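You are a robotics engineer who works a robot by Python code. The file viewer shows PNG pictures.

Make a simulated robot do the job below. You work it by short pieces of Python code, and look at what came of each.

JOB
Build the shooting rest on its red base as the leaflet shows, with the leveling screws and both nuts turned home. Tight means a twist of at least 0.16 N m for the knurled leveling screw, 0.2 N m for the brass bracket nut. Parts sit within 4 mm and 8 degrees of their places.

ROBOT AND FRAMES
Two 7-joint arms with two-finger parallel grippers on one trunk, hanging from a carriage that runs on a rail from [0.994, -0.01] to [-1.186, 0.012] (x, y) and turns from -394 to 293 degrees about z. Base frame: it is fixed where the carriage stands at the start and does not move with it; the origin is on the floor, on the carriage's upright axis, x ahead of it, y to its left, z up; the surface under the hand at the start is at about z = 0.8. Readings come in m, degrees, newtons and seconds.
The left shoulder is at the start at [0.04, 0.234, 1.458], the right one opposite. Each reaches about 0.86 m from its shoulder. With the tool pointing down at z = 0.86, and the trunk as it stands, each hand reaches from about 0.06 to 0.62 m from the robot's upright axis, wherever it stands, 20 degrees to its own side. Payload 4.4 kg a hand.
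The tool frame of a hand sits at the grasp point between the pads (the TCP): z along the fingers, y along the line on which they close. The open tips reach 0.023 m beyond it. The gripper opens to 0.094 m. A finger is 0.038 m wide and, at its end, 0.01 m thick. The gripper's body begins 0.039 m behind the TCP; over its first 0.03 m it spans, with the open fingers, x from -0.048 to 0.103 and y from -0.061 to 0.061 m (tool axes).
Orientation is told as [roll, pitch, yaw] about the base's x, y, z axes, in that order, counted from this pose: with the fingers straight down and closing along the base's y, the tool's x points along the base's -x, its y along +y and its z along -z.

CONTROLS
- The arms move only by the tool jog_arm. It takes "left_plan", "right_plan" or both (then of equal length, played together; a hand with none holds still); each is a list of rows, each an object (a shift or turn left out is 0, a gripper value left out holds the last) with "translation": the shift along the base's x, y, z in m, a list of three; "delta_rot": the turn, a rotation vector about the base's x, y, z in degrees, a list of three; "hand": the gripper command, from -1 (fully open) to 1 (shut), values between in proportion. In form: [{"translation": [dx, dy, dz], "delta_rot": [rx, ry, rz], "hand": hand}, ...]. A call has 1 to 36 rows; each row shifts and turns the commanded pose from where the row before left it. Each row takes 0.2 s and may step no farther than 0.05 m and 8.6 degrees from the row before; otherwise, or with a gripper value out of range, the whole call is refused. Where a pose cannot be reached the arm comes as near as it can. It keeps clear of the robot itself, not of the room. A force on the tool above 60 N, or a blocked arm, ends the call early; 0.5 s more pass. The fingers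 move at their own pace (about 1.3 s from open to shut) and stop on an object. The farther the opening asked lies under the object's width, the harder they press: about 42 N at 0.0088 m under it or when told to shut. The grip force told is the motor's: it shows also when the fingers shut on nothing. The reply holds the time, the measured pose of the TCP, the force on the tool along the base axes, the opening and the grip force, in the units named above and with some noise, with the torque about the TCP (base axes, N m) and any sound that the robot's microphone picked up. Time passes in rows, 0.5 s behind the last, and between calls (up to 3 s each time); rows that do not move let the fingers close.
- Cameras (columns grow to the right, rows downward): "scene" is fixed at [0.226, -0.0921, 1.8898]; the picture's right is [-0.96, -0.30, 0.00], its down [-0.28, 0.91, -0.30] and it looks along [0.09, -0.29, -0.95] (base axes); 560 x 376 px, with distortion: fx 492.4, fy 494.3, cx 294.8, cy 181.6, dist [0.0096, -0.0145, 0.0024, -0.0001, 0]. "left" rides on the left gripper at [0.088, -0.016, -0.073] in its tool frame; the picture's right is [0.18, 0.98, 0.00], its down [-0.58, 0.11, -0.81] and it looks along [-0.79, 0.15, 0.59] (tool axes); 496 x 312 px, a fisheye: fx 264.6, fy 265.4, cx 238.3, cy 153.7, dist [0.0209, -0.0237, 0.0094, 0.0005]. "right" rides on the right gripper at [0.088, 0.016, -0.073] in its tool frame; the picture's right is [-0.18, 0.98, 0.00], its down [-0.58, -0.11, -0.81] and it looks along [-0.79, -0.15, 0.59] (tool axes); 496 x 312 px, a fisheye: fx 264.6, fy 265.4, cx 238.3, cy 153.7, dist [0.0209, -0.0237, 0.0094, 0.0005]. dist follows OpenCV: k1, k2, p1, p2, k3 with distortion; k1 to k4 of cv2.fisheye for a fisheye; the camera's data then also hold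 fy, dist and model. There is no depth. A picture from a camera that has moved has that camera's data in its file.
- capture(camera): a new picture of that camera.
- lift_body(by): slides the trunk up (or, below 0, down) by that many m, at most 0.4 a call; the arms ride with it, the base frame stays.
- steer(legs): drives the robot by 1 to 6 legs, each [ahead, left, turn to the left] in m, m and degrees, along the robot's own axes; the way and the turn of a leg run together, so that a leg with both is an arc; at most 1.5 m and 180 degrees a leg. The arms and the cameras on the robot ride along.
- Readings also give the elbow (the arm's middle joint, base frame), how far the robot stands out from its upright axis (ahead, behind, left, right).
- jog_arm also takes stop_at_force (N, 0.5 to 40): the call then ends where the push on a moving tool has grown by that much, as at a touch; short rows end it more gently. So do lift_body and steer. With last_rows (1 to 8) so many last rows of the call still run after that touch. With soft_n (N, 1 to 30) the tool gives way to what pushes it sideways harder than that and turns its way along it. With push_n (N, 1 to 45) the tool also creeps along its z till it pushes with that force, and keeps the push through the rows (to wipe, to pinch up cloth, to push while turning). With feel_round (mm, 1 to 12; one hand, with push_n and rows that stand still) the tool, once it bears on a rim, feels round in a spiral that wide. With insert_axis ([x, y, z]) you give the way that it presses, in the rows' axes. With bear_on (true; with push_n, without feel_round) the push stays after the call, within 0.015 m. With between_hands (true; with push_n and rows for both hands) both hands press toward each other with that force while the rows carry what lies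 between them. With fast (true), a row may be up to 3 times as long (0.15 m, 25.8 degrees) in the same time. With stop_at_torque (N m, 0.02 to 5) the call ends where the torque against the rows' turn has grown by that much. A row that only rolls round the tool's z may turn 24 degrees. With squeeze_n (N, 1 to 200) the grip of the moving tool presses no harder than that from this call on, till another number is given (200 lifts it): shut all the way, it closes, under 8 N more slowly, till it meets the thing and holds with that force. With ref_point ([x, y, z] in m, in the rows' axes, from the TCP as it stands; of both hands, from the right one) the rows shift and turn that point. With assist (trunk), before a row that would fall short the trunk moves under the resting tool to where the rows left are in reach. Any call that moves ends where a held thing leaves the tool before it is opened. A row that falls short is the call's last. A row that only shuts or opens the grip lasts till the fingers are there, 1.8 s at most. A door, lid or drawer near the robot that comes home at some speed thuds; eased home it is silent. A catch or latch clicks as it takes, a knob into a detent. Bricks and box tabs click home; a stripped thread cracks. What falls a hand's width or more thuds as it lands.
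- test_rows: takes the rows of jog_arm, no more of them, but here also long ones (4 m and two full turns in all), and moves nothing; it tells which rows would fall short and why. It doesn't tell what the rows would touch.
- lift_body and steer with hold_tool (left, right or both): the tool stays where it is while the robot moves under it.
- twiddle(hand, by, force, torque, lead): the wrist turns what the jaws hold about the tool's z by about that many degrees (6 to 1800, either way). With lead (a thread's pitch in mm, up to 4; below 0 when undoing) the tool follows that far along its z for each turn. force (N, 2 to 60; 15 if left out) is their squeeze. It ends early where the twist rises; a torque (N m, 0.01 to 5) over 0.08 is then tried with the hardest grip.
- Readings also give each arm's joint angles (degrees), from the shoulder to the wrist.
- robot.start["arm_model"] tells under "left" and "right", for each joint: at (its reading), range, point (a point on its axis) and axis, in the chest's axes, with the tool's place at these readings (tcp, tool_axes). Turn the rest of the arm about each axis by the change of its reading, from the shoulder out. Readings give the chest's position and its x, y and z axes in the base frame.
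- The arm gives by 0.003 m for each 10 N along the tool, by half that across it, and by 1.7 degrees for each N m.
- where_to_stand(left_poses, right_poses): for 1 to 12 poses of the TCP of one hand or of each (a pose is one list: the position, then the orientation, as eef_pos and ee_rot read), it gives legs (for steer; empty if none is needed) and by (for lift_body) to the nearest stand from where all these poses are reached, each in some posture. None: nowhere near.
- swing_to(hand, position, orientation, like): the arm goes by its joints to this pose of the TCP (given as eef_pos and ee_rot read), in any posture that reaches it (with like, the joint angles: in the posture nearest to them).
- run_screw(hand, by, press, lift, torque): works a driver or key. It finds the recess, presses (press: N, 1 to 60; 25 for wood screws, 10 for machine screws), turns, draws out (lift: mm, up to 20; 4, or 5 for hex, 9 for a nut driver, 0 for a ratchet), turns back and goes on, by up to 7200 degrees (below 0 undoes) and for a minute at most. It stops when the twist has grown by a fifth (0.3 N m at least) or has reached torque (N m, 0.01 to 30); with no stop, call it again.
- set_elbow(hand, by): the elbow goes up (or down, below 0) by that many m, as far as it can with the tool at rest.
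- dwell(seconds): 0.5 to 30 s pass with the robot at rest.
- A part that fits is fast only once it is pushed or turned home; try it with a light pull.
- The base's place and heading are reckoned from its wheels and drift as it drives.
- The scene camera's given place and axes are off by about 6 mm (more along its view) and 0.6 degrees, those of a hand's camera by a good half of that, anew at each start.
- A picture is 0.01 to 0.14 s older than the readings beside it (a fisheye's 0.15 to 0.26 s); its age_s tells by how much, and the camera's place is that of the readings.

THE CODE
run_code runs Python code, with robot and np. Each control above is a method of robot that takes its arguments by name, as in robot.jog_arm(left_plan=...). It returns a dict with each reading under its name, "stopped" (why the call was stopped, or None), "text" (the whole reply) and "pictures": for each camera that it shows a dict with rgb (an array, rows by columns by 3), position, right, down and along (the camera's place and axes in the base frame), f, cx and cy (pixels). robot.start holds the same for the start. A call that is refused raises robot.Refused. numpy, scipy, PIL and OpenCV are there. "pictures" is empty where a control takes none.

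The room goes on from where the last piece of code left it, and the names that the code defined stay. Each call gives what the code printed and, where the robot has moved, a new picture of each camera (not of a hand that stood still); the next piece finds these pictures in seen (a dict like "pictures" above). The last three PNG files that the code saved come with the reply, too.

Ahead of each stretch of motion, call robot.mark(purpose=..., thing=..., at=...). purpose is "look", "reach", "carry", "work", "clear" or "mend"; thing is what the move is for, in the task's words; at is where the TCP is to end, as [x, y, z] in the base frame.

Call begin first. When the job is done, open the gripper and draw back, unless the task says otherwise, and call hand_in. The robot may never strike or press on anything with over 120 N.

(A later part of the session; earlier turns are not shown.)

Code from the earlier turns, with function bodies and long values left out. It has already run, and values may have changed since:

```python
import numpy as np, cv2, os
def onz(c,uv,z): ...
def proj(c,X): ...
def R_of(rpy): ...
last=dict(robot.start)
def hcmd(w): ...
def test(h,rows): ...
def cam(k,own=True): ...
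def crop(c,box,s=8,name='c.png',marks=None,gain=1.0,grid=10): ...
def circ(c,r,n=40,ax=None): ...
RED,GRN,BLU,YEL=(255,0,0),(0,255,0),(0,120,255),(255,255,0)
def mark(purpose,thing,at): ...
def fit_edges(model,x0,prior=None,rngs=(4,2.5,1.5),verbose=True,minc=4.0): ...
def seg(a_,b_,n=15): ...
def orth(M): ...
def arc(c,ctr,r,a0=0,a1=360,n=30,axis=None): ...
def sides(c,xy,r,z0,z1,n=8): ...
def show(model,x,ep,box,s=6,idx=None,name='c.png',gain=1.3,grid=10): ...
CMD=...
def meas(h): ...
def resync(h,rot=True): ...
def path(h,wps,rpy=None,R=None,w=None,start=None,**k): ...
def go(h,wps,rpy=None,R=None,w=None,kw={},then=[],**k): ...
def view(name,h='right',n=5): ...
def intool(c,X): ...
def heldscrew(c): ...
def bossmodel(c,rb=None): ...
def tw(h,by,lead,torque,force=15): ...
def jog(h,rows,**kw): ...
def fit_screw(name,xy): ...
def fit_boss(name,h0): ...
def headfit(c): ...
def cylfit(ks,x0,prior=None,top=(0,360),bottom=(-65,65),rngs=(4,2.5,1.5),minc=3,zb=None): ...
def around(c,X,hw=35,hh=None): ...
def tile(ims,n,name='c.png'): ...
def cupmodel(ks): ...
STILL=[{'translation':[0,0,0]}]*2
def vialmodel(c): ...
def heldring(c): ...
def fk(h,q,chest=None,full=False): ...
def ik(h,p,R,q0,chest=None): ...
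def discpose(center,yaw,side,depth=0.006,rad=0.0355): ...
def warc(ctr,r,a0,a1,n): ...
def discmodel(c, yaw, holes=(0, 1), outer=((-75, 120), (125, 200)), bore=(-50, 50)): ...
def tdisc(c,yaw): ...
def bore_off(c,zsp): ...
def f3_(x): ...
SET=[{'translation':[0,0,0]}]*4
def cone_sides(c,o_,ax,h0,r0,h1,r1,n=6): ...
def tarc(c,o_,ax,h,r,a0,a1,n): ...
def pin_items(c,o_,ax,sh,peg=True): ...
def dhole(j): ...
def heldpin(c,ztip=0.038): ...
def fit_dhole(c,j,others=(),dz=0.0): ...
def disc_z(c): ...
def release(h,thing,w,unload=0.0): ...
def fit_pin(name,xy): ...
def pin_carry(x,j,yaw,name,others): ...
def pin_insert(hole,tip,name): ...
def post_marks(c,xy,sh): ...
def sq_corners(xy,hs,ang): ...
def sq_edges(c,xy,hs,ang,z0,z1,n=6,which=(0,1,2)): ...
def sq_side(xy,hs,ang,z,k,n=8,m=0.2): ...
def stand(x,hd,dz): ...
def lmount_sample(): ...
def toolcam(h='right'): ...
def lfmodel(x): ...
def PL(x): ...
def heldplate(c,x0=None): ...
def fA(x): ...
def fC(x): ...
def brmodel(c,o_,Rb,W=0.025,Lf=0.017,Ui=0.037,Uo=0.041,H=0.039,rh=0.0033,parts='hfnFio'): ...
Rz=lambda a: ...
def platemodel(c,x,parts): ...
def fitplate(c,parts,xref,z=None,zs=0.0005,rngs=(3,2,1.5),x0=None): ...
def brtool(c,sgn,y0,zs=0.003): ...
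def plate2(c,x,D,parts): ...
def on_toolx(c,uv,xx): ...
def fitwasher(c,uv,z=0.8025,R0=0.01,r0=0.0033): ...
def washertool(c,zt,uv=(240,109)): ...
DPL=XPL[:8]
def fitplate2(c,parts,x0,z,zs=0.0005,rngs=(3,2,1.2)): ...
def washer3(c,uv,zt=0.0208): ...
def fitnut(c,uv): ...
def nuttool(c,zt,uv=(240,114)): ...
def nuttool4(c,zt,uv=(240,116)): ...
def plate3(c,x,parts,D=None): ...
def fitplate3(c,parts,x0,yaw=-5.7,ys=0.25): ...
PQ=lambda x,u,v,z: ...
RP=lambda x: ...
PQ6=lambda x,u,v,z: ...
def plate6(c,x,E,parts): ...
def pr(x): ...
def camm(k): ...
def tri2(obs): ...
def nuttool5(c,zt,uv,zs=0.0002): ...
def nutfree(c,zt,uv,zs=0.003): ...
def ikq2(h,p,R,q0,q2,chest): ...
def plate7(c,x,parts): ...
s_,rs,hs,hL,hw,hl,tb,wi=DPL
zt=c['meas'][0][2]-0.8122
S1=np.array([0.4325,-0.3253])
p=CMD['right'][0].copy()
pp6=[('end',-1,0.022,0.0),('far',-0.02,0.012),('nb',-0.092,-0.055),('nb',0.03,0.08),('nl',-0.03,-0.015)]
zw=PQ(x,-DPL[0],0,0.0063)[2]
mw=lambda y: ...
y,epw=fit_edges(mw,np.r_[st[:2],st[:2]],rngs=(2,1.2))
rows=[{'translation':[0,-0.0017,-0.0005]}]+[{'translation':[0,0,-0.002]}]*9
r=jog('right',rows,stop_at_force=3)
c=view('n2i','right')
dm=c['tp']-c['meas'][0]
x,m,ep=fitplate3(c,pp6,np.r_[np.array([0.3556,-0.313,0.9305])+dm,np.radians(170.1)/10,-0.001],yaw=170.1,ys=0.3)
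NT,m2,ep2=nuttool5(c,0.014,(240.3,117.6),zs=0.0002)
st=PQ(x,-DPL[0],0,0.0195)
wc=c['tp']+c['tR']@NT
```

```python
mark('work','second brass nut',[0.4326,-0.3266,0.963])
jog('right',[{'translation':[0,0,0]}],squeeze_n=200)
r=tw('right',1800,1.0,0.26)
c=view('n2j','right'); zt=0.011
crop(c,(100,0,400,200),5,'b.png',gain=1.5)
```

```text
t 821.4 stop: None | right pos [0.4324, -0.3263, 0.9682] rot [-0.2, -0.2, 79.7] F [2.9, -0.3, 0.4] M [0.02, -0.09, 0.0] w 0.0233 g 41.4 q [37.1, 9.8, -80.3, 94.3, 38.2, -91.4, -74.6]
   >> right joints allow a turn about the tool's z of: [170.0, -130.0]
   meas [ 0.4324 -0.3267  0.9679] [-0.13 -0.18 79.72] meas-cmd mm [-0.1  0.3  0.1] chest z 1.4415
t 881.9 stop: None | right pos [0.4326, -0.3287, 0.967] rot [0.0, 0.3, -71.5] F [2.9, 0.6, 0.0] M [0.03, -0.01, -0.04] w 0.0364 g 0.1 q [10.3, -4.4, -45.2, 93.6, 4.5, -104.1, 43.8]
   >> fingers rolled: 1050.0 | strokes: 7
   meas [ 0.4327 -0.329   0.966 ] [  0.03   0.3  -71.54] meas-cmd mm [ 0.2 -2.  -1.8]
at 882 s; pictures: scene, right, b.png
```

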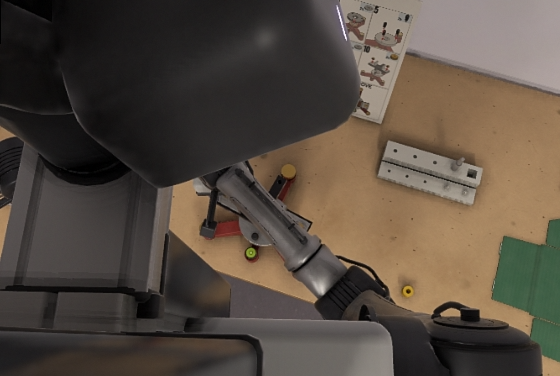

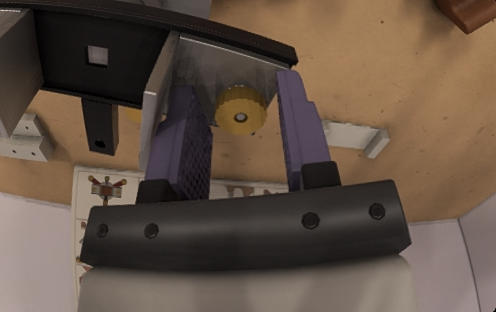

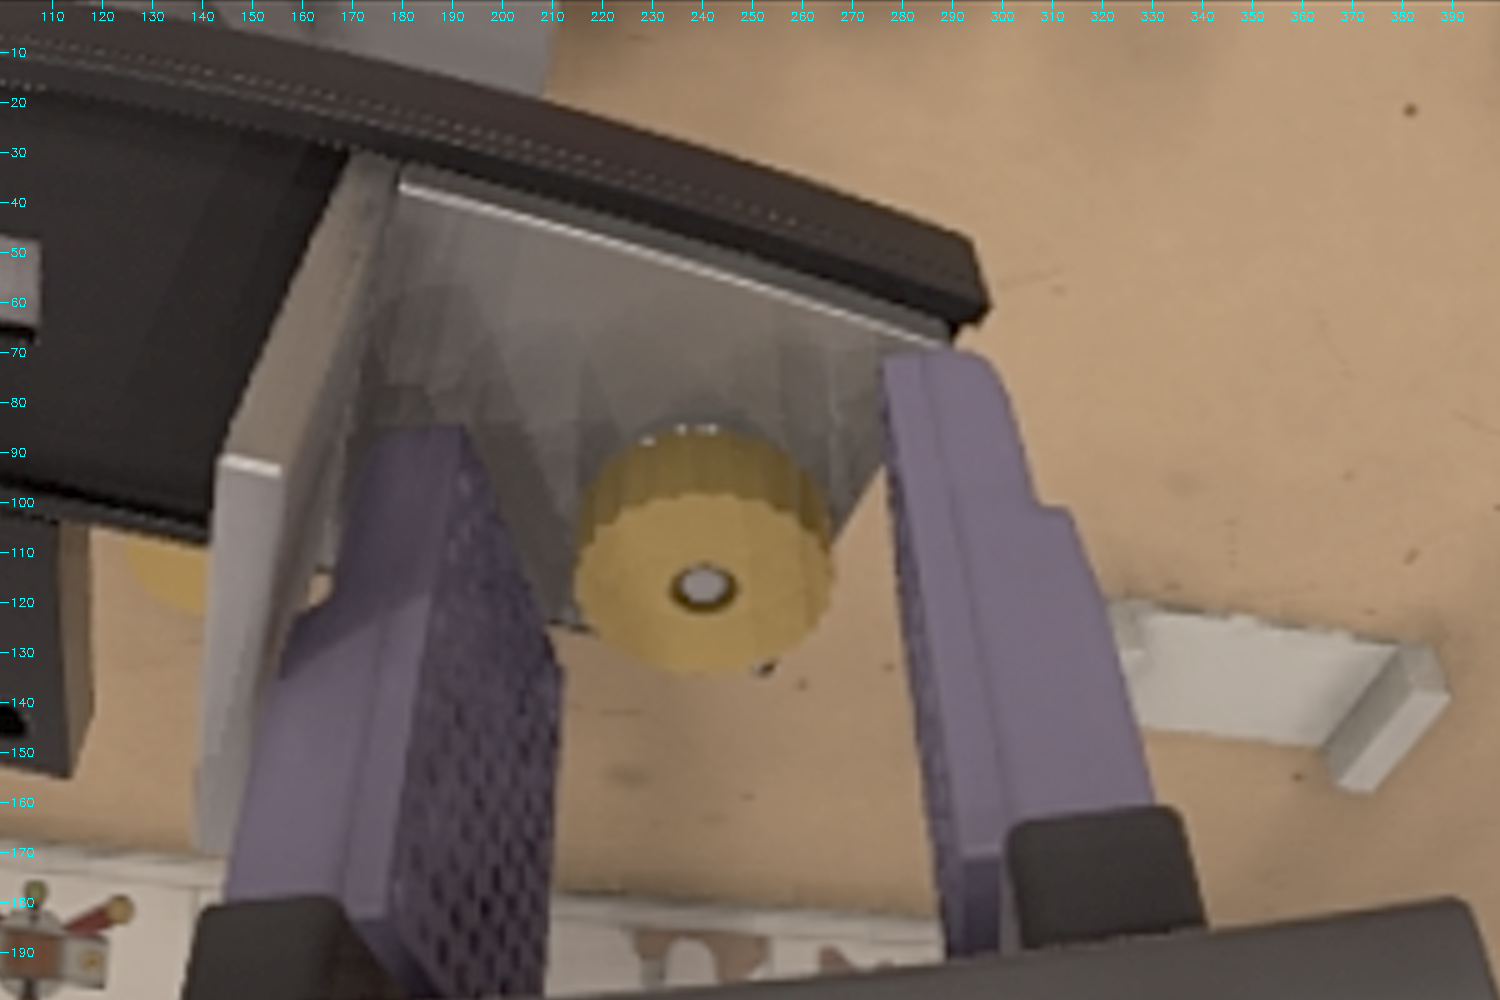

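```python
c=cam('n2j'); xb,m,ep=nutfree(c,0.015,(240.3,116.8)); print('nut top world',c['meas'][0]+c['meas'][1]@xb)
p=CMD['right'][0].copy()
tgt=np.array([0.4327,-0.3280,0.9645])
rows=[{'hand':hcmd(0.030)}]+path('right',[tgt],rpy=[0,0,80],astep=8.3)
r=test('right',rows)
if 'every row' in r['text']:
    jog('right',rows)
    r=tw('right',900,1.0,0.26)
    c=view('n2k','right')
    crop(c,(100,0,400,200),5,'b.png',gain=1.5)
```

```text
fit [0.0012 0.0001 0.014 ] sd [0.22 0.06 0.23] n [60, 10, 16] med px 0.23265657653144856
nut top world [ 0.4323 -0.3278  0.952 ]
22 rows: every row is in reach
t 887.2 stop: None | right pos [0.432, -0.3257, 0.9634] rot [-0.3, 0.1, 80.4] F [-0.2, 0.5, 0.3] M [0.01, -0.02, 0.01] w 0.0303 g 0.0 q [38.6, 10.0, -82.7, 93.6, 39.3, -89.4, -74.0]
   >> right joints allow a turn about the tool's z of: [180.0, -130.0]
   meas [ 0.4322 -0.3268  0.9636] [-0.29  0.15 80.4 ] meas-cmd mm [-0.5  1.2 -0.9] chest z 1.4419
t 937.6 stop: the twist at the wrist rose to the torque asked for | right pos [0.4328, -0.3309, 0.9624] rot [-0.1, 0.0, 43.3] F [2.9, -0.8, 0.9] M [0.0, 0.05, -0.05] w 0.0379 g 0.0 q [55.3, 9.2, -103.0, 93.2, 53.5, -76.1, -24.4]
   >> fingers rolled: 387.0 | strokes: 6 | stopped: the twist at the wrist rose to the torque asked for
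   meas [ 0.4327 -0.3304  0.9627] [-0.07  0.01 43.33] meas-cmd mm [-0.  -2.4 -1.8]
at 938 s; pictures: scene, right, b.png
```

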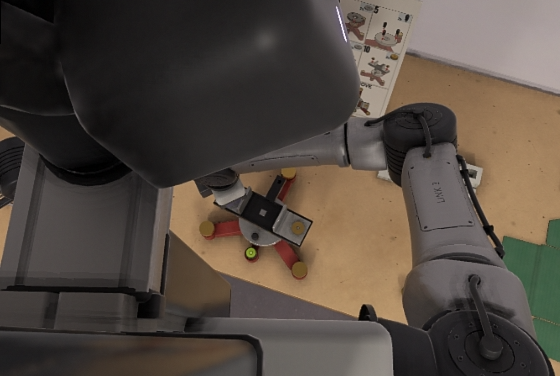

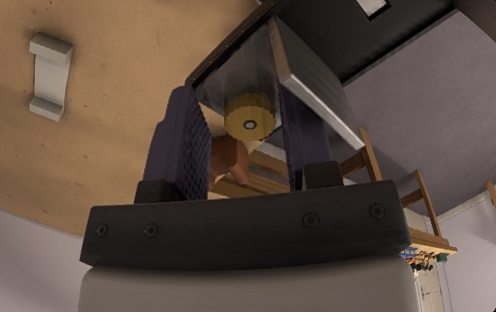

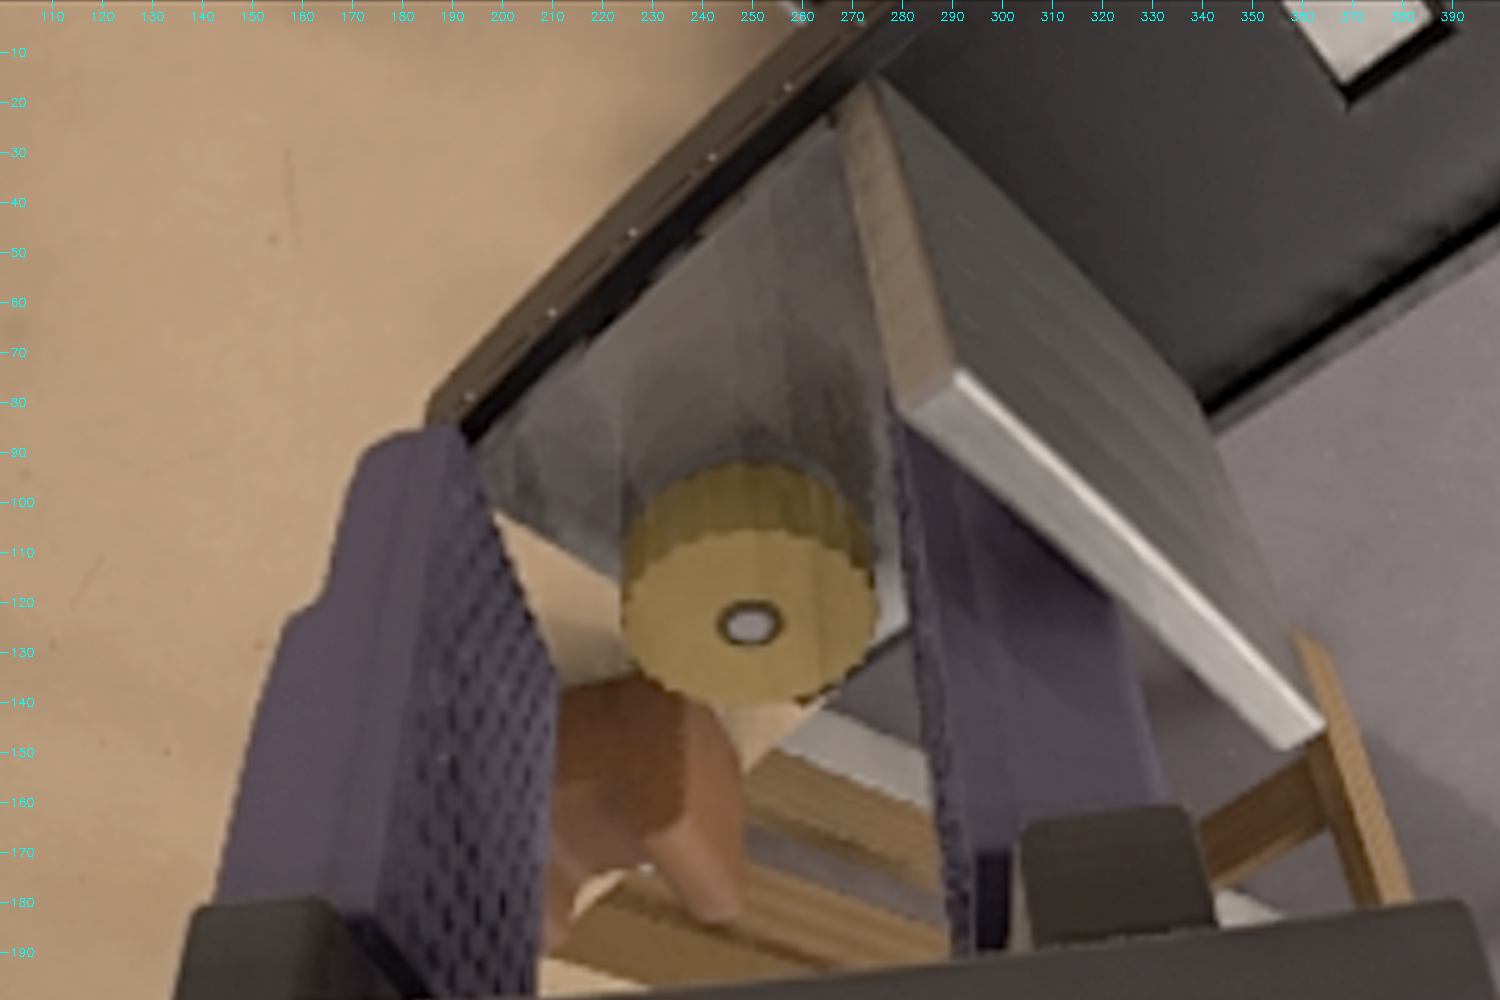

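```python
c=cam('n2k'); xb,m,ep=nutfree(c,0.0125,(249.3,124),zs=0.001); NW=c['meas'][0]+c['meas'][1]@xb; print('nut top world',NW)
s=view('sc_n2','scene')
def sceneplate(s,x0,parts):
    m=lambda x:plate7(s,np.r_[x[:2],0.9306,x[2],0,0],parts)
    x,ep=fit_edges(m,x0,rngs=(2.5,1.5,1.0),minc=2.5); print(x[:2],np.degrees(x[2]*10)); return x,m,ep
ps=[((-0.09,hw,-0.004),(-0.05,hw,-0.004),10),((-0.03,hw,-0.004),(0.03,hw,-0.004),12),((-0.09,-hw,hl),(-0.02,-hw,hl),14),((0.015,-hw,hl),(0.035,-hw,hl),4),((-hL,-0.025,0.002),(-hL,0.025,0.002),10)]
x,m,ep=sceneplate(s,[0.3556,-0.312,np.radians(-10)/10],ps)
show(m,x,ep,(190,150,330,290),8,name='b.png',gain=1.3)
print('vial',onz(s,(250.5,252.3),0.846),'heads',onz(s,(206,227.5),0.8484),onz(s,(298.8,269),0.8484),onz(s,(288,170.5),0.8484))
```

```text
fit [-0.0021  0.004   0.0118] sd [0.27 0.06 0.26] n [60, 10, 16] med px 0.2934850195498595
nut top world [ 0.4315 -0.3261  0.951 ]
fit [ 0.3537 -0.3124 -0.0168] sd [0.2  0.15 0.32] n [10, 12, 14, 4, 10] med px 0.10455382670081882
[ 0.3537 -0.3124] -9.62766052984409
vial [ 0.3628 -0.241   0.846 ] heads [ 0.4704 -0.2623  0.8484] [ 0.2552 -0.238   0.8484] [ 0.3424 -0.4373  0.8484]
at 938 s; pictures: b.png
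```

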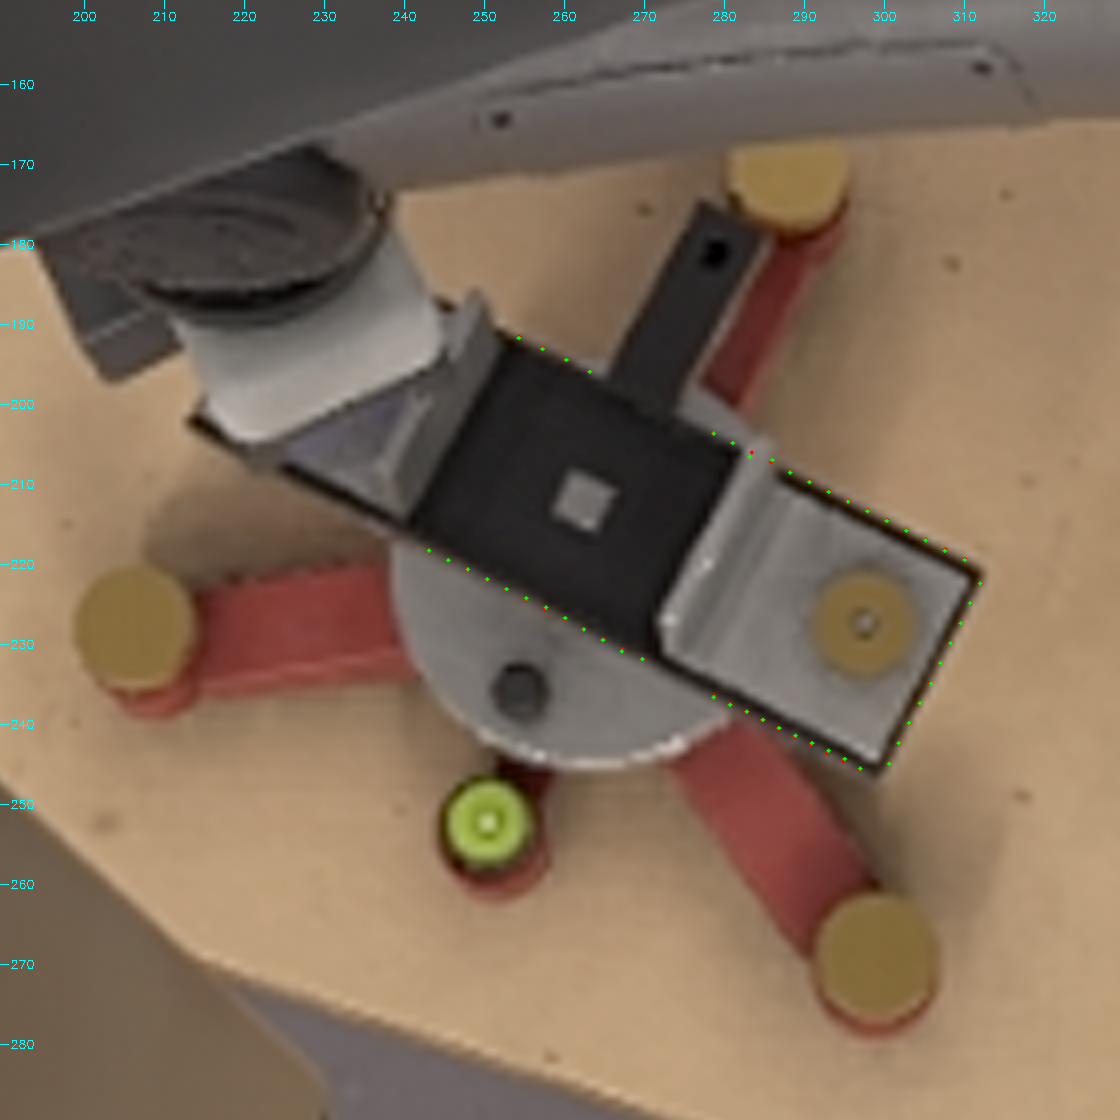

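```python
mark('work','black top plate',[0.4331,-0.3215,0.964])
p=CMD['right'][0].copy(); d=np.array([0.4325,-0.3262,0.9635])-p
jog('right',[{'translation':list(d*0.5),'hand':hcmd(0.031)},{'translation':list(d*0.5)},{'hand':1.0}],squeeze_n=12)
jog('right',[{'translation':[0.0002,0.0015,0],'delta_rot':[0,0,1.1]}]*3+STILL,stop_at_force=8)
s=view('sc_n3','scene'); x,m,ep=sceneplate(s,[0.3556,-0.312,np.radians(-7)/10],ps)
show(m,x,ep,(190,150,330,290),6,name='b.png',gain=1.3)
```

```text
t 939.2 stop: None | right pos [0.4318, -0.3245, 0.9628] rot [-0.1, 0.2, 43.5] F [0.0, 0.4, -0.4] M [-0.02, -0.01, 0.04] w 0.023 g 10.9 q [55.1, 9.1, -103.2, 93.9, 53.0, -76.5, -23.7]
   >> right joints allow a turn about the tool's z of: [250.0, -170.0]
   meas [ 0.4313 -0.325   0.9632] [-0.02  0.16 43.44] meas-cmd mm [-1.2  1.2 -0.3] chest z 1.4411
t 940.4 stop: None | right pos [0.433, -0.3203, 0.9627] rot [-0.1, 0.3, 46.6] F [-2.4, -1.2, -0.2] M [-0.01, 0.04, 0.07] w 0.023 g 11.1 q [55.4, 8.6, -103.9, 94.1, 53.0, -76.4, -26.0]
   >> right joints allow a turn about the tool's z of: [250.0, -160.0]
   meas [ 0.4327 -0.3206  0.9626] [-0.08  0.31 46.66] meas-cmd mm [-0.4  1.1 -0.9] chest z 1.4411
fit [ 0.3552 -0.3124 -0.0083] sd [0.21 0.16 0.3 ] n [10, 12, 14, 4, 10] med px 0.1047389409955637
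[ 0.3552 -0.3124] -4.779877523928538
at 940 s; pictures: scene, right, b.png
```

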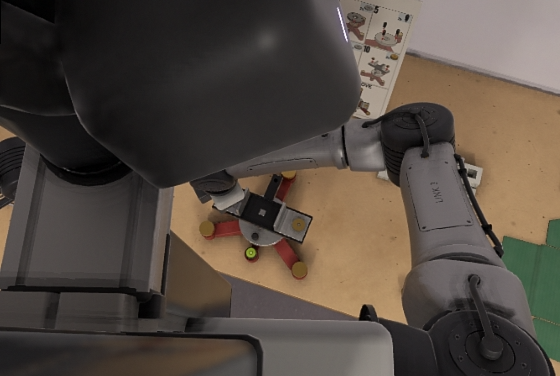

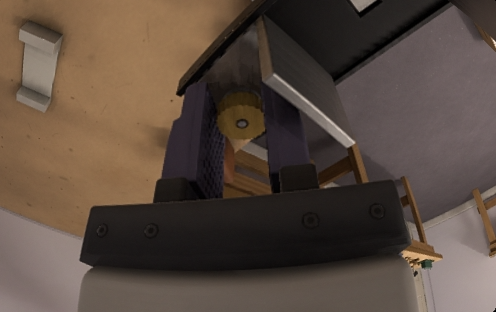

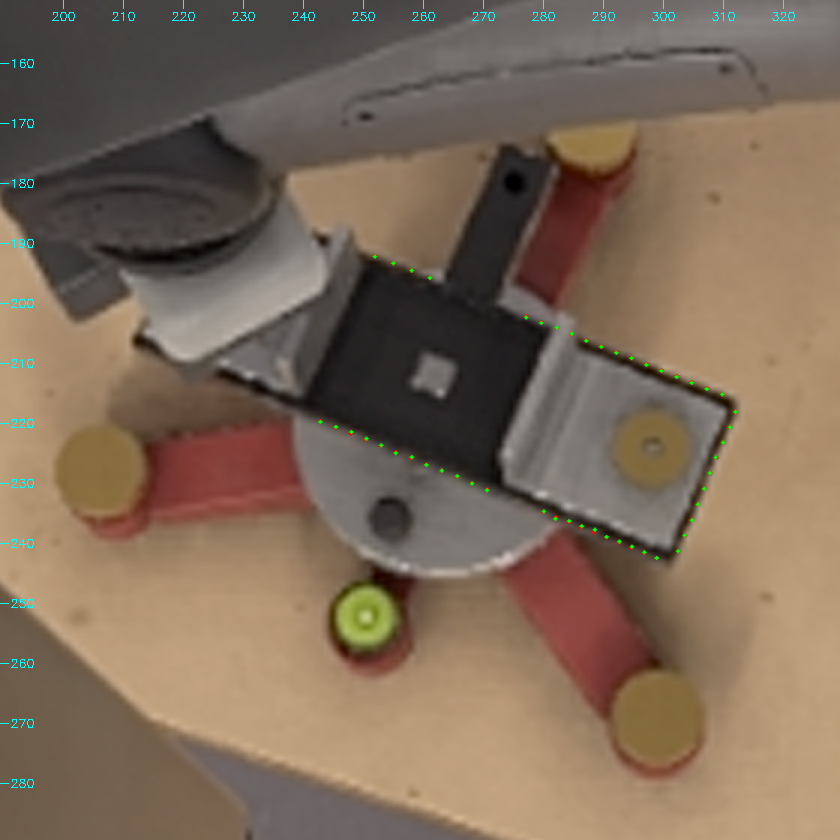

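```python
jog('right',[{'translation':[-0.0004,-0.0010,0],'delta_rot':[0,0,-0.6]}]*2+STILL)
s=view('sc_n4','scene'); x,m,ep=sceneplate(s,[0.3556,-0.312,np.radians(-6)/10],ps)
mark('clear','second brass nut',CMD['right'][0]+[0,0,0.06])
jog('right',[{'hand':hcmd(0.029)}]+STILL)
s=view('sc_n5','scene'); x,m,ep=sceneplate(s,[0.3556,-0.312,np.radians(-6)/10],ps)
c=view('n2m','right'); xb,m,ep=nutfree(c,0.0125,(241,123),zs=0.001)
# stop pin geometry from the pictures I have
ims=[crop(cam('w2a'),(380,70,480,215),7,None,gain=1.2),crop(cam('w2g'),(405,115,496,275),6,None,gain=1.2)]
tile(ims,2,'b.png')
```

```text
t 941.3 stop: None | right pos [0.432, -0.3238, 0.9629] rot [-0.3, 0.3, 45.3] F [-0.7, -1.4, 0.2] M [-0.01, 0.0, 0.1] w 0.0229 g 10.6 q [55.2, 8.8, -103.6, 94.0, 52.9, -76.4, -25.1]
   >> right joints allow a turn about the tool's z of: [250.0, -160.0]
   meas [ 0.4318 -0.3232  0.9627] [-0.2   0.29 45.3 ] meas-cmd mm [-0.5  0.5 -0.8] chest z 1.4411
fit [ 0.3553 -0.3122 -0.0105] sd [0.21 0.15 0.32] n [10, 12, 14, 4, 10] med px 0.1039882521801735
[ 0.3553 -0.3122] -6.037915487246079
t 942.5 stop: None | right pos [0.4319, -0.3228, 0.9619] rot [-0.3, 0.3, 45.3] F [0.1, -0.8, 0.0] M [0.02, -0.01, 0.0] w 0.0287 g 0.1 q [55.1, 8.8, -103.6, 93.9, 52.9, -76.3, -25.1]
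   >> right joints allow a turn about the tool's z of: [250.0, -160.0]
   meas [ 0.4318 -0.3231  0.9622] [-0.2   0.28 45.32] meas-cmd mm [-0.5  0.6 -1.3] chest z 1.4411
fit [ 0.3552 -0.3122 -0.0107] sd [0.21 0.15 0.31] n [10, 12, 14, 4, 10] med px 0.10853954785952001
[ 0.3552 -0.3122] -6.113840521387651
fit [-0.0014  0.0001  0.0116] sd [0.22 0.06 0.21] n [60, 10, 16] med px 0.18345751164907984
at 943 s; pictures: scene, right, b.png
```

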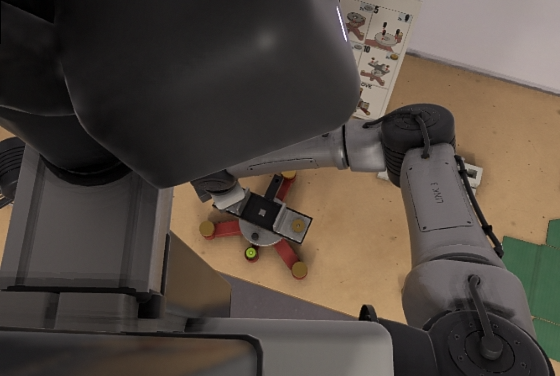

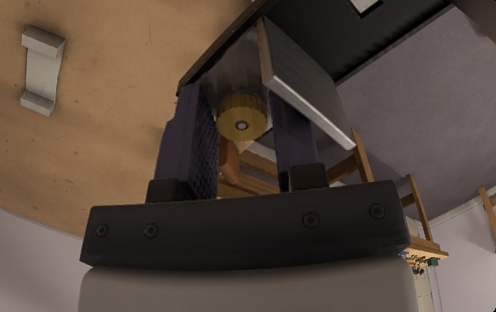

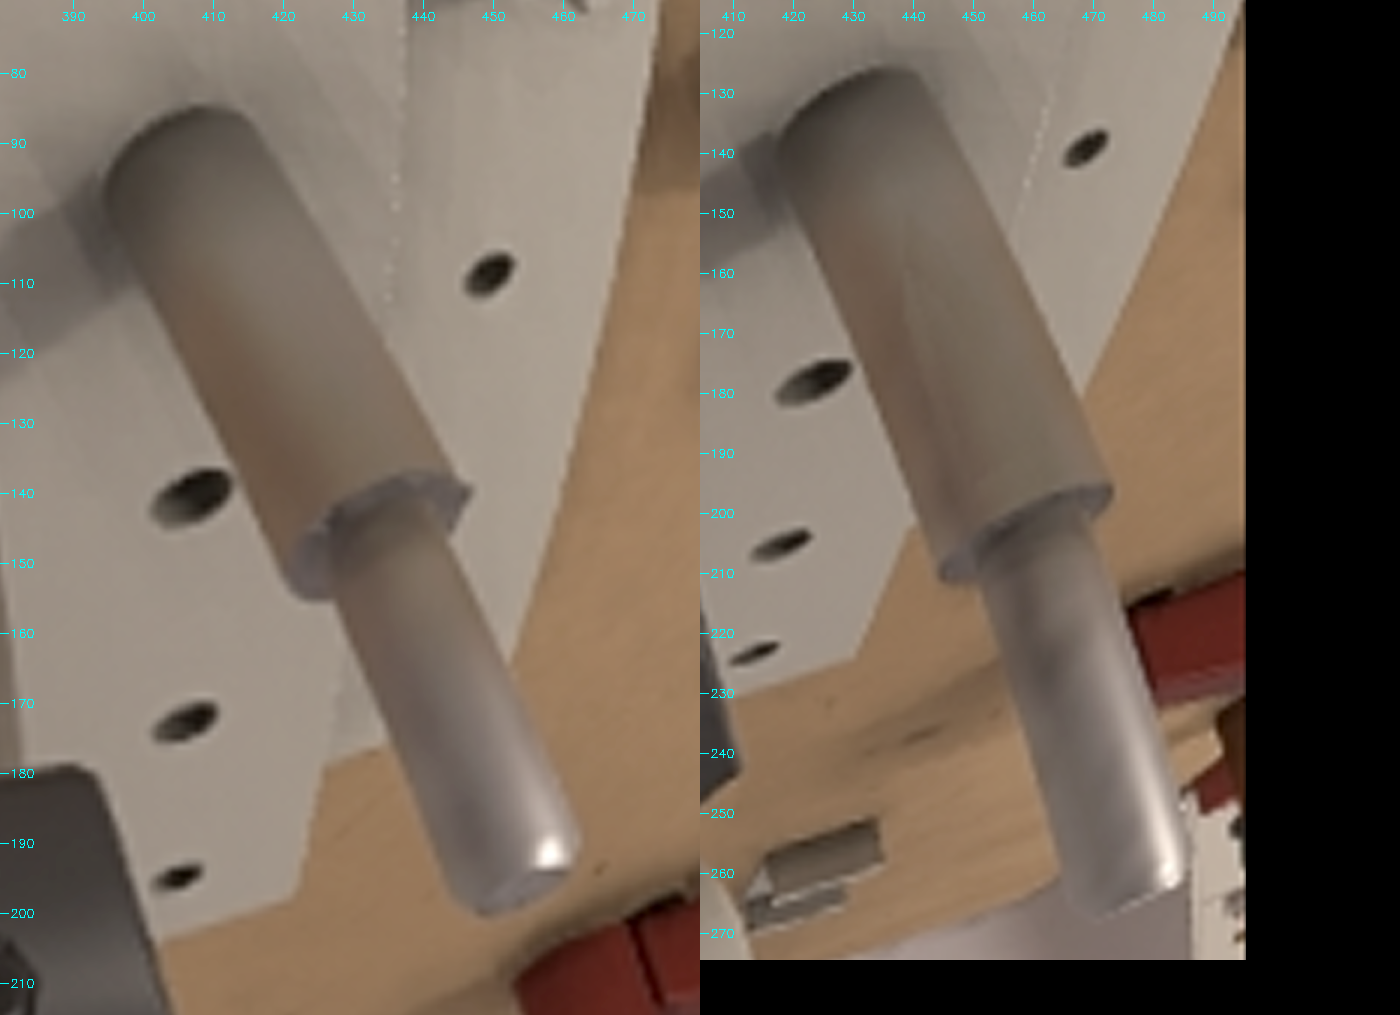

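```python
ksp=['w2a','w2g','n2a']; csp={k:camm(k) for k in ksp}
def pinm(x):
    out=[]
    for i,k in enumerate(ksp):
        c=csp[k]; img=c['rgb']; xy=np.array(x[:2])+(x[7:9] if i==2 else 0)+(x[9:11] if i==1 else 0); r1,r2,z0,z1,z2=x[2:7]
        out+=[(img,c,*sides(c,xy,r1,z0+0.004,z1-0.003,10)),(img,c,*sides(c,xy,r2,z1+0.008,z2-0.005 if i<2 else z1+0.014,8)),(img,c,*arc(c,[*xy,z0],r1,-60,60,8)),(img,c,*arc(c,[*xy,z1],r1,-60,60,8))]
        if i<2: out+=[(img,c,*arc(c,[*xy,z2],r2-0.0005,130,230,6))]
    return out
P0=tri2([('w2a',(405.5,95)),('w2g',(429,134)),('n2a',(44.5,78))]); P1=tri2([('w2a',(434,146)),('w2g',(458.5,203.5)),('n2a',(19,121))]); P2=tri2([('w2a',(454,196)),('w2g',(475,263))])
x,ep=fit_edges(pinm,[P1[0],P1[1],0.007,0.004,P0[2],P1[2],P1[2]+0.024,0,0,0,0],lambda x:np.array(x[7:11])/0.0008,rngs=(4,2.5,1.5)); XPIN=x
a=show(pinm,x,ep,(380,70,480,215),6,idx=range(5),name=None); b=show(pinm,x,ep,(0,55,80,180),7,idx=range(10,14),name=None); tile([a,b],2,'b.png')
```

```text
[-0.011  -0.5598  0.8329] sd [0.55 0.38 0.5 ] res mm [np.float64(0.91), np.float64(1.64), np.float64(1.27)]
[-0.0099 -0.5587  0.8661] sd [0.54 0.39 0.39] res mm [np.float64(0.81), np.float64(0.75), np.float64(0.13)]
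[-0.0034 -0.5571  0.8902] sd [3.1  1.11 0.66] res mm [np.float64(0.59), np.float64(0.57)]
fit [-0.0065 -0.5576  0.0072  0.0046  0.8297  0.865   0.8912 -0.0024 -0.0054 -0.0006 -0.0006] sd [0.41 0.14 0.04 0.04 0.36 0.19 0.09 0.28 0.58 0.25 0.09] n [20, 16, 8, 8, 6, 20, 16, 8, 8, 6, 20, 12, 8, 8] med px 0.1025085838840585
at 943 s; pictures: b.png
```

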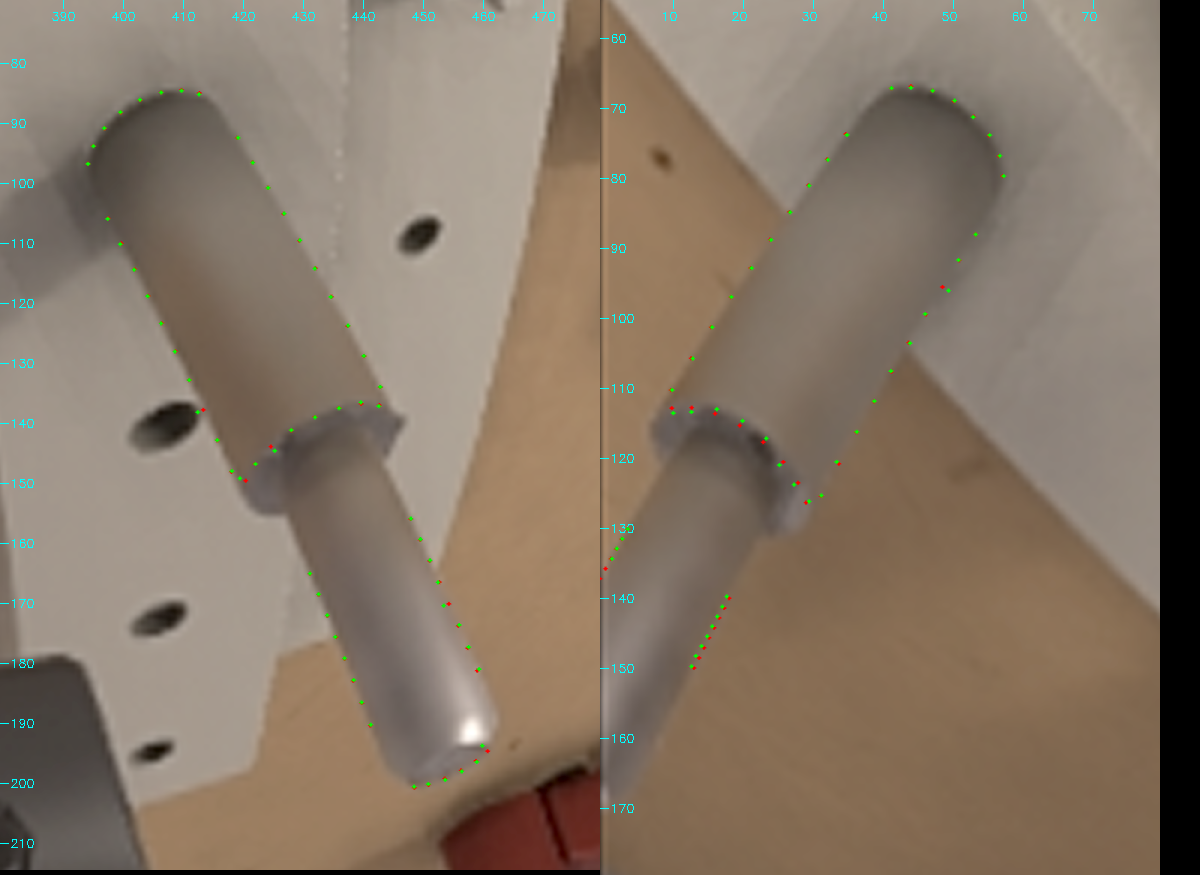

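```python
PN=np.array([-0.009,-0.560]); p=CMD['right'][0].copy()
rows=path('right',[[p[0],p[1],1.035],[0.24,-0.43,1.03],[*PN,0.99],[*PN,0.93]],rpy=[0,0,0],w=0.034,w_at=0.25,rot_span=(0.15,0.85),blend=0.04,step=0.04)
r=test('right',rows)
if 'every row' in r['text']:
    mark('reach','stop pin',[*PN,0.87])
    jog('right',rows+SET)
    c=view('p1a','right'); s=view('sc_p1','scene'); x,m,ep=sceneplate(s,[0.3556,-0.312,np.radians(-6)/10],ps)
    crop(c,(170,0,310,130),7,'b.png',gain=1.2)
view('bag1','left')
# bag model
def bagm(c,x,parts):
    o_=np.array([x[0],x[1],x[2]]); Rr=Rz(x[3]*10); Q=lambda u,v,z:o_+Rr@np.array([u,v,z]); return [(c['rgb'],c,*seg(Q(*a),Q(*b),n)) for a,b,n in parts]
crop(cam('bag1'),(170,0,280,80),10,'a.png',gain=1.4)
```

```text
18 rows: every row is in reach
t 947.0 stop: None | right pos [-0.0099, -0.5586, 0.9293] rot [0.0, 0.1, 0.0] F [-0.4, 0.3, 0.8] M [0.02, 0.01, 0.02] w 0.0334 g 0.1 q [52.6, 57.5, -94.5, 80.0, 73.4, -51.7, -44.7]
   >> right joints allow a turn about the tool's z of: [220.0, -130.0]
   meas [-0.0097 -0.5587  0.9298] [0.05 0.15 0.02] meas-cmd mm [-0.7  1.3 -0.2] chest z 1.4412
fit [ 0.3552 -0.3122 -0.0107] sd [0.21 0.15 0.31] n [10, 12, 14, 4, 10] med px 0.10811571492635315
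[ 0.3552 -0.3122] -6.105434155269045
at 947 s; pictures: scene, right, b.png, a.png
```

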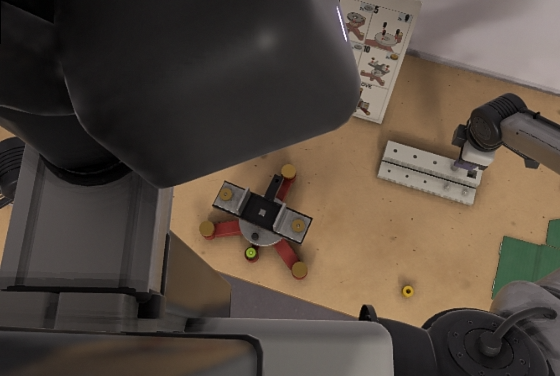

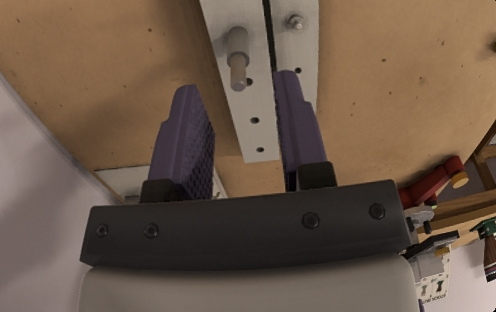

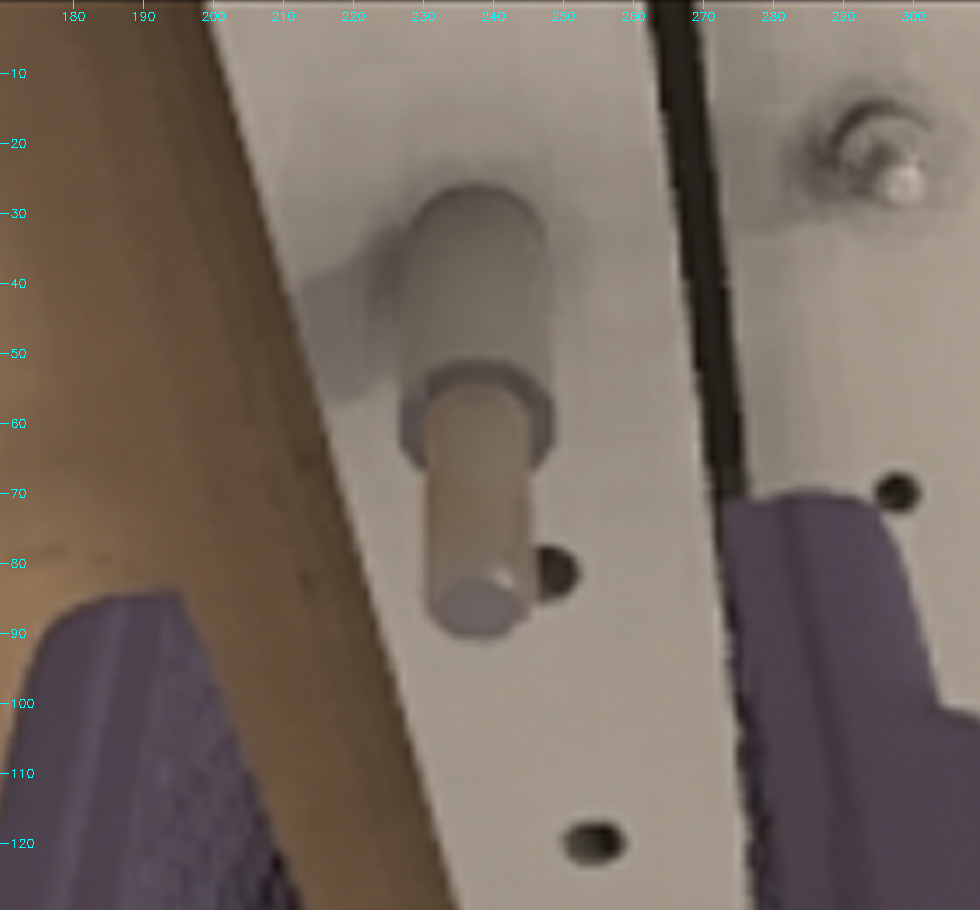

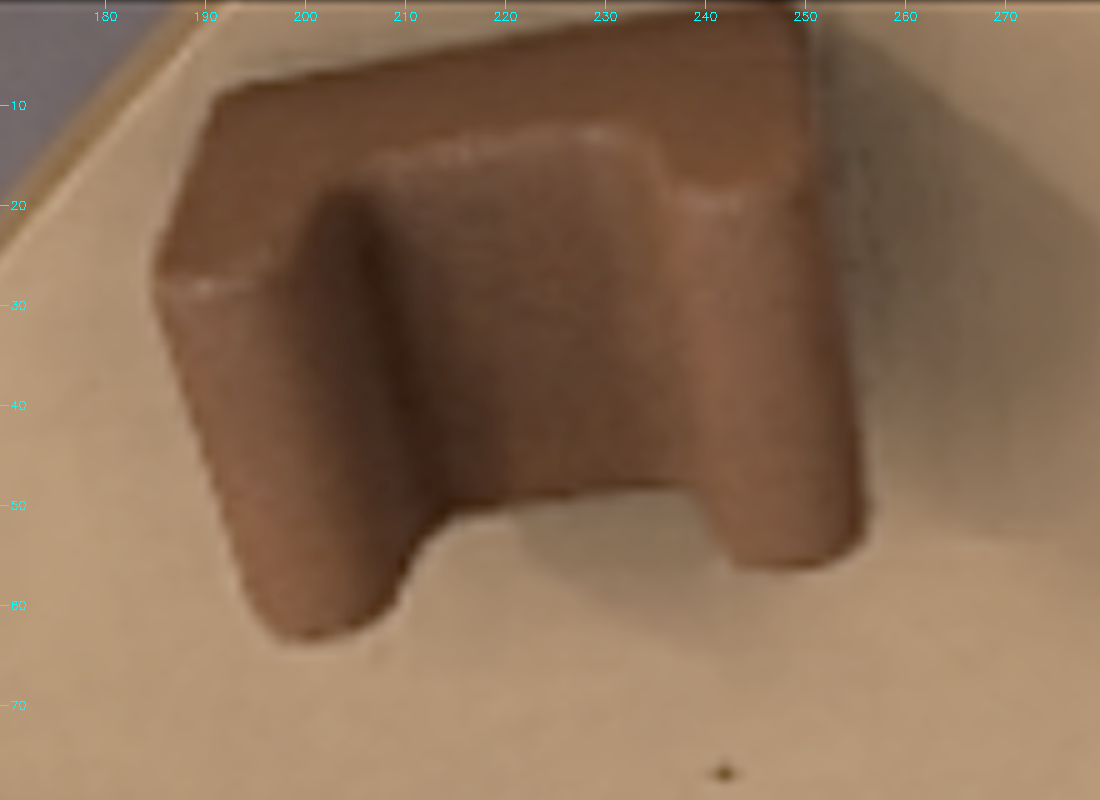

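```python
def bagparts(c,x,D,which):
    a,b,g,H,r=D; o_=np.array(x[:3]); Rr=Rz(x[3]*10); Q=lambda u,v,z:o_+Rr@np.array([u,v,z]); img=c['rgb']; out=[]
    cl=Rr.T@(np.array(c['position'])-o_)
    for w in which:
        k=w[0]
        if k=='bot': out.append((img,c,*seg(Q(w[2],w[1]*b,0),Q(w[3],w[1]*b,0),14)))
        if k=='botu': out.append((img,c,*seg(Q(w[1]*a,w[2],0),Q(w[1]*a,w[3],0),12)))
        if k=='vert': out.append((img,c,*seg(Q(w[1]*a,w[2]*b,0.006),Q(w[1]*a,w[2]*b,H-r-0.004),10)))
        if k=='floor': out.append((img,c,*seg(Q(-0.011,w[1]*b,g),Q(0.011,w[1]*b,g),8)))
        if k=='hump':   # silhouette of the hump's cylinder; w[2]=+1 toward +u side
            ce=np.array([w[1]*(a-r),H-r]); d=cl[[0,2]]-ce; ph=np.arctan2(d[1],d[0]); al=np.arccos(r/np.linalg.norm(d)); t=ph-w[2]*al; q=ce+r*np.array([np.cos(t),np.sin(t)])
            out.append((img,c,*seg(Q(q[0],-b+0.004,q[1]),Q(q[0],b-0.004,q[1]),12)))
        if k=='harc':
            t=np.radians(np.linspace(w[3],w[4],8)); P_=np.c_[w[1]*(a-r)+r*np.cos(t),0*t+w[2]*b,H-r+r*np.sin(t)]; T_=np.c_[-np.sin(t),0*t,np.cos(t)]
            out.append((img,c,o_+P_@Rr.T,T_@Rr.T))
    return out
cb={k:camm(k) for k in ['bag0','bag1','n2h']}
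wb={'bag0':[('bot',1,-0.031,0.031),('vert',-1,1),('floor',-1),('hump',-1,-1),('hump',1,1),('harc',-1,-1,40,140),('harc',1,-1,40,140)],
    'bag1':[('bot',1,-0.031,0.01),('vert',-1,1),('floor',-1),('hump',-1,-1),('hump',1,1),('harc',-1,-1,40,140),('harc',1,-1,40,140)]}
def m(x):
    return bagparts(cb['bag0'],[x[0],x[1],0.8003,x[2]],x[3:8],wb['bag0'])+bagparts(cb['bag1'],[x[0]+x[8],x[1]+x[9],0.8003,x[2]],x[3:8],wb['bag1'])
ctr=np.array([0.6364,-0.2198])+0.025*np.array([-np.cos(np.radians(52.4)),-np.sin(np.radians(52.4))])
x0=np.r_[ctr,np.radians(-37.6)/10,0.035,0.025,0.028,0.055,0.008,0,0]
tile([crop(cb['bag0'],(165,10,275,110),8,None,[(proj(it[1],it[2]),RED) for it in m(x0)[:7]],gain=1.4),crop(cb['bag1'],(170,0,280,80),8,None,[(proj(it[1],it[2]),RED) for it in m(x0)[7:]],gain=1.4)],2,'b.png')
```

```text
at 947 s; pictures: b.png
```

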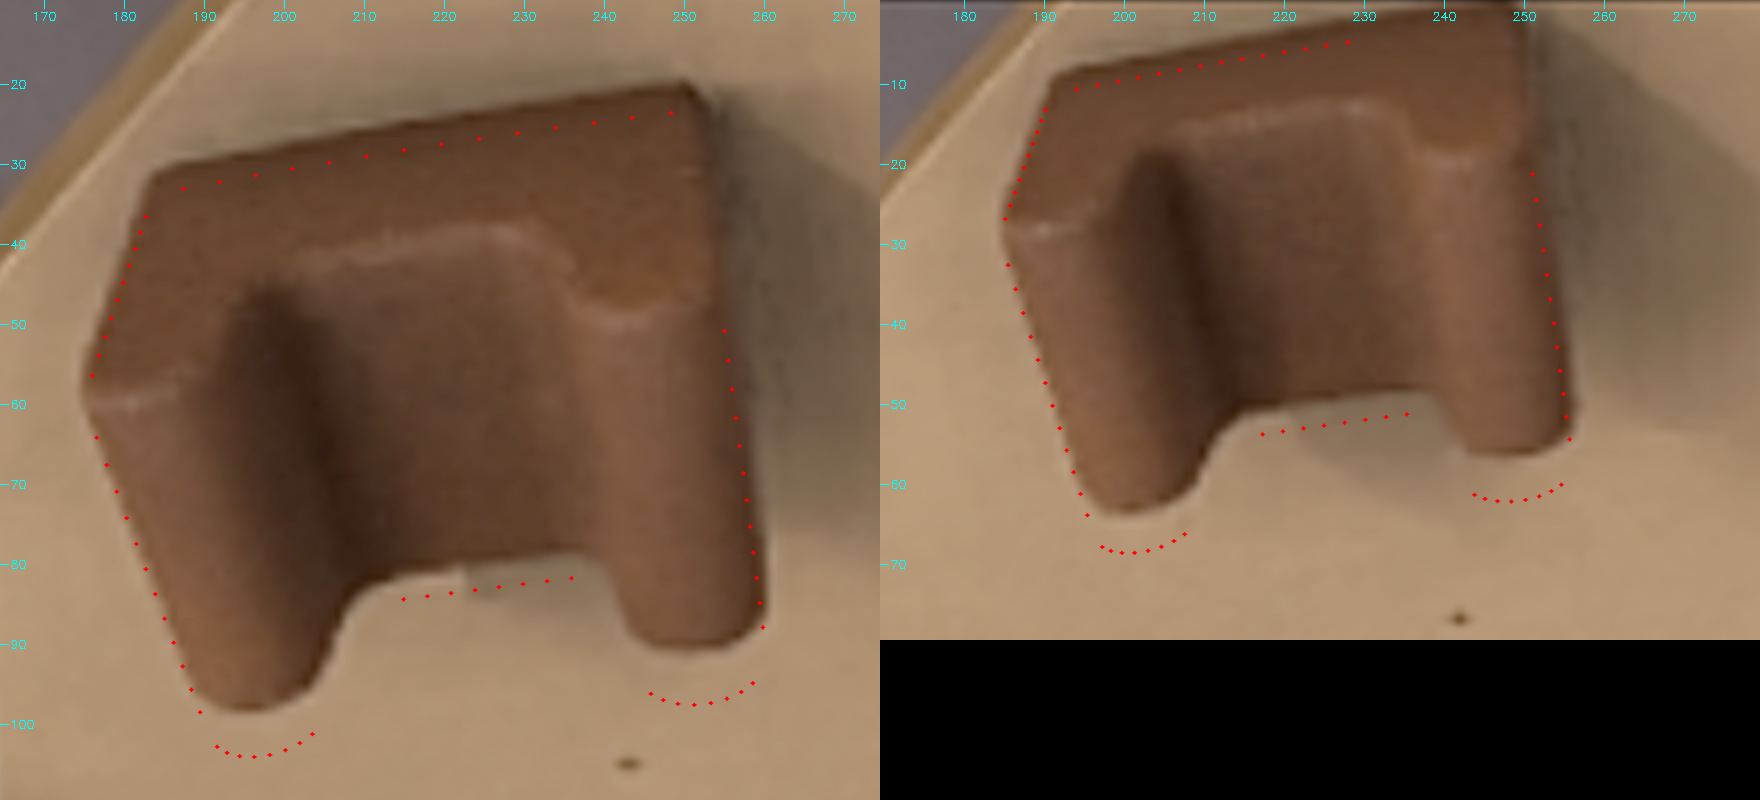

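```python
for k in wb: wb[k]=wb[k][:7]+[('floor',1)]
x0=np.r_[ctr+0.0025*np.array([0.61,0.79]),np.radians(-37.6)/10,0.035,0.025,0.028,0.051,0.008,0,0]
x,ep=fit_edges(m,x0,lambda x:np.array(x[8:10])/0.0007,rngs=(3,2,1.5),minc=2); XBAG=x; print(np.degrees(x[2]*10))
tile([show(m,x,ep,(165,10,275,110),7,idx=range(8),name=None),show(m,x,ep,(170,0,280,80),7,idx=range(8,16),name=None)],2,'b.png')
B=x[:2]
for yw in (-37.6,-217.6):
    rows=path('left',[[*B,0.95],[*B,0.832]],rpy=[0,0,yw],rot_span=(0,0.6))
    st=(np.array([*B,0.832]),R_of([0,0,yw]))
    rows2=path('left',[[*B,0.95],[0.48,-0.28,1.03],[0.3552,-0.312,1.03],[0.3552,-0.312,0.962]],rpy=[0,0,yw+31.4],start=st,step=0.05)
    print(yw); test('left',rows+rows2)
```

```text
fit [ 0.6243 -0.236  -0.0642  0.0359  0.0242  0.0303  0.0526  0.0085  0.0001 -0.0003] sd [0.19 0.12 0.25 0.1  0.13 0.37 0.4  0.21 0.12 0.11] n [14, 10, 8, 12, 12, 8, 8, 8, 14, 10, 8, 12, 12, 8, 8, 8] med px 0.1322327655002285
-36.80608650424446
-37.6
Traceback (most recent call last):
  File "code193", line 10, in <module>
    print(yw); test('left',rows+rows2)
               ~~~~^^^^^^^^^^^^^^^^^^^
  File "code5", line 51, in test
    r=robot.test_rows(**{h+'_plan':rows}); print(len(rows),'rows:',r['text'][:900]); return r
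Refused: the rows must be a list of 1 to 36 entries
at 947 s; pictures: b.png
```

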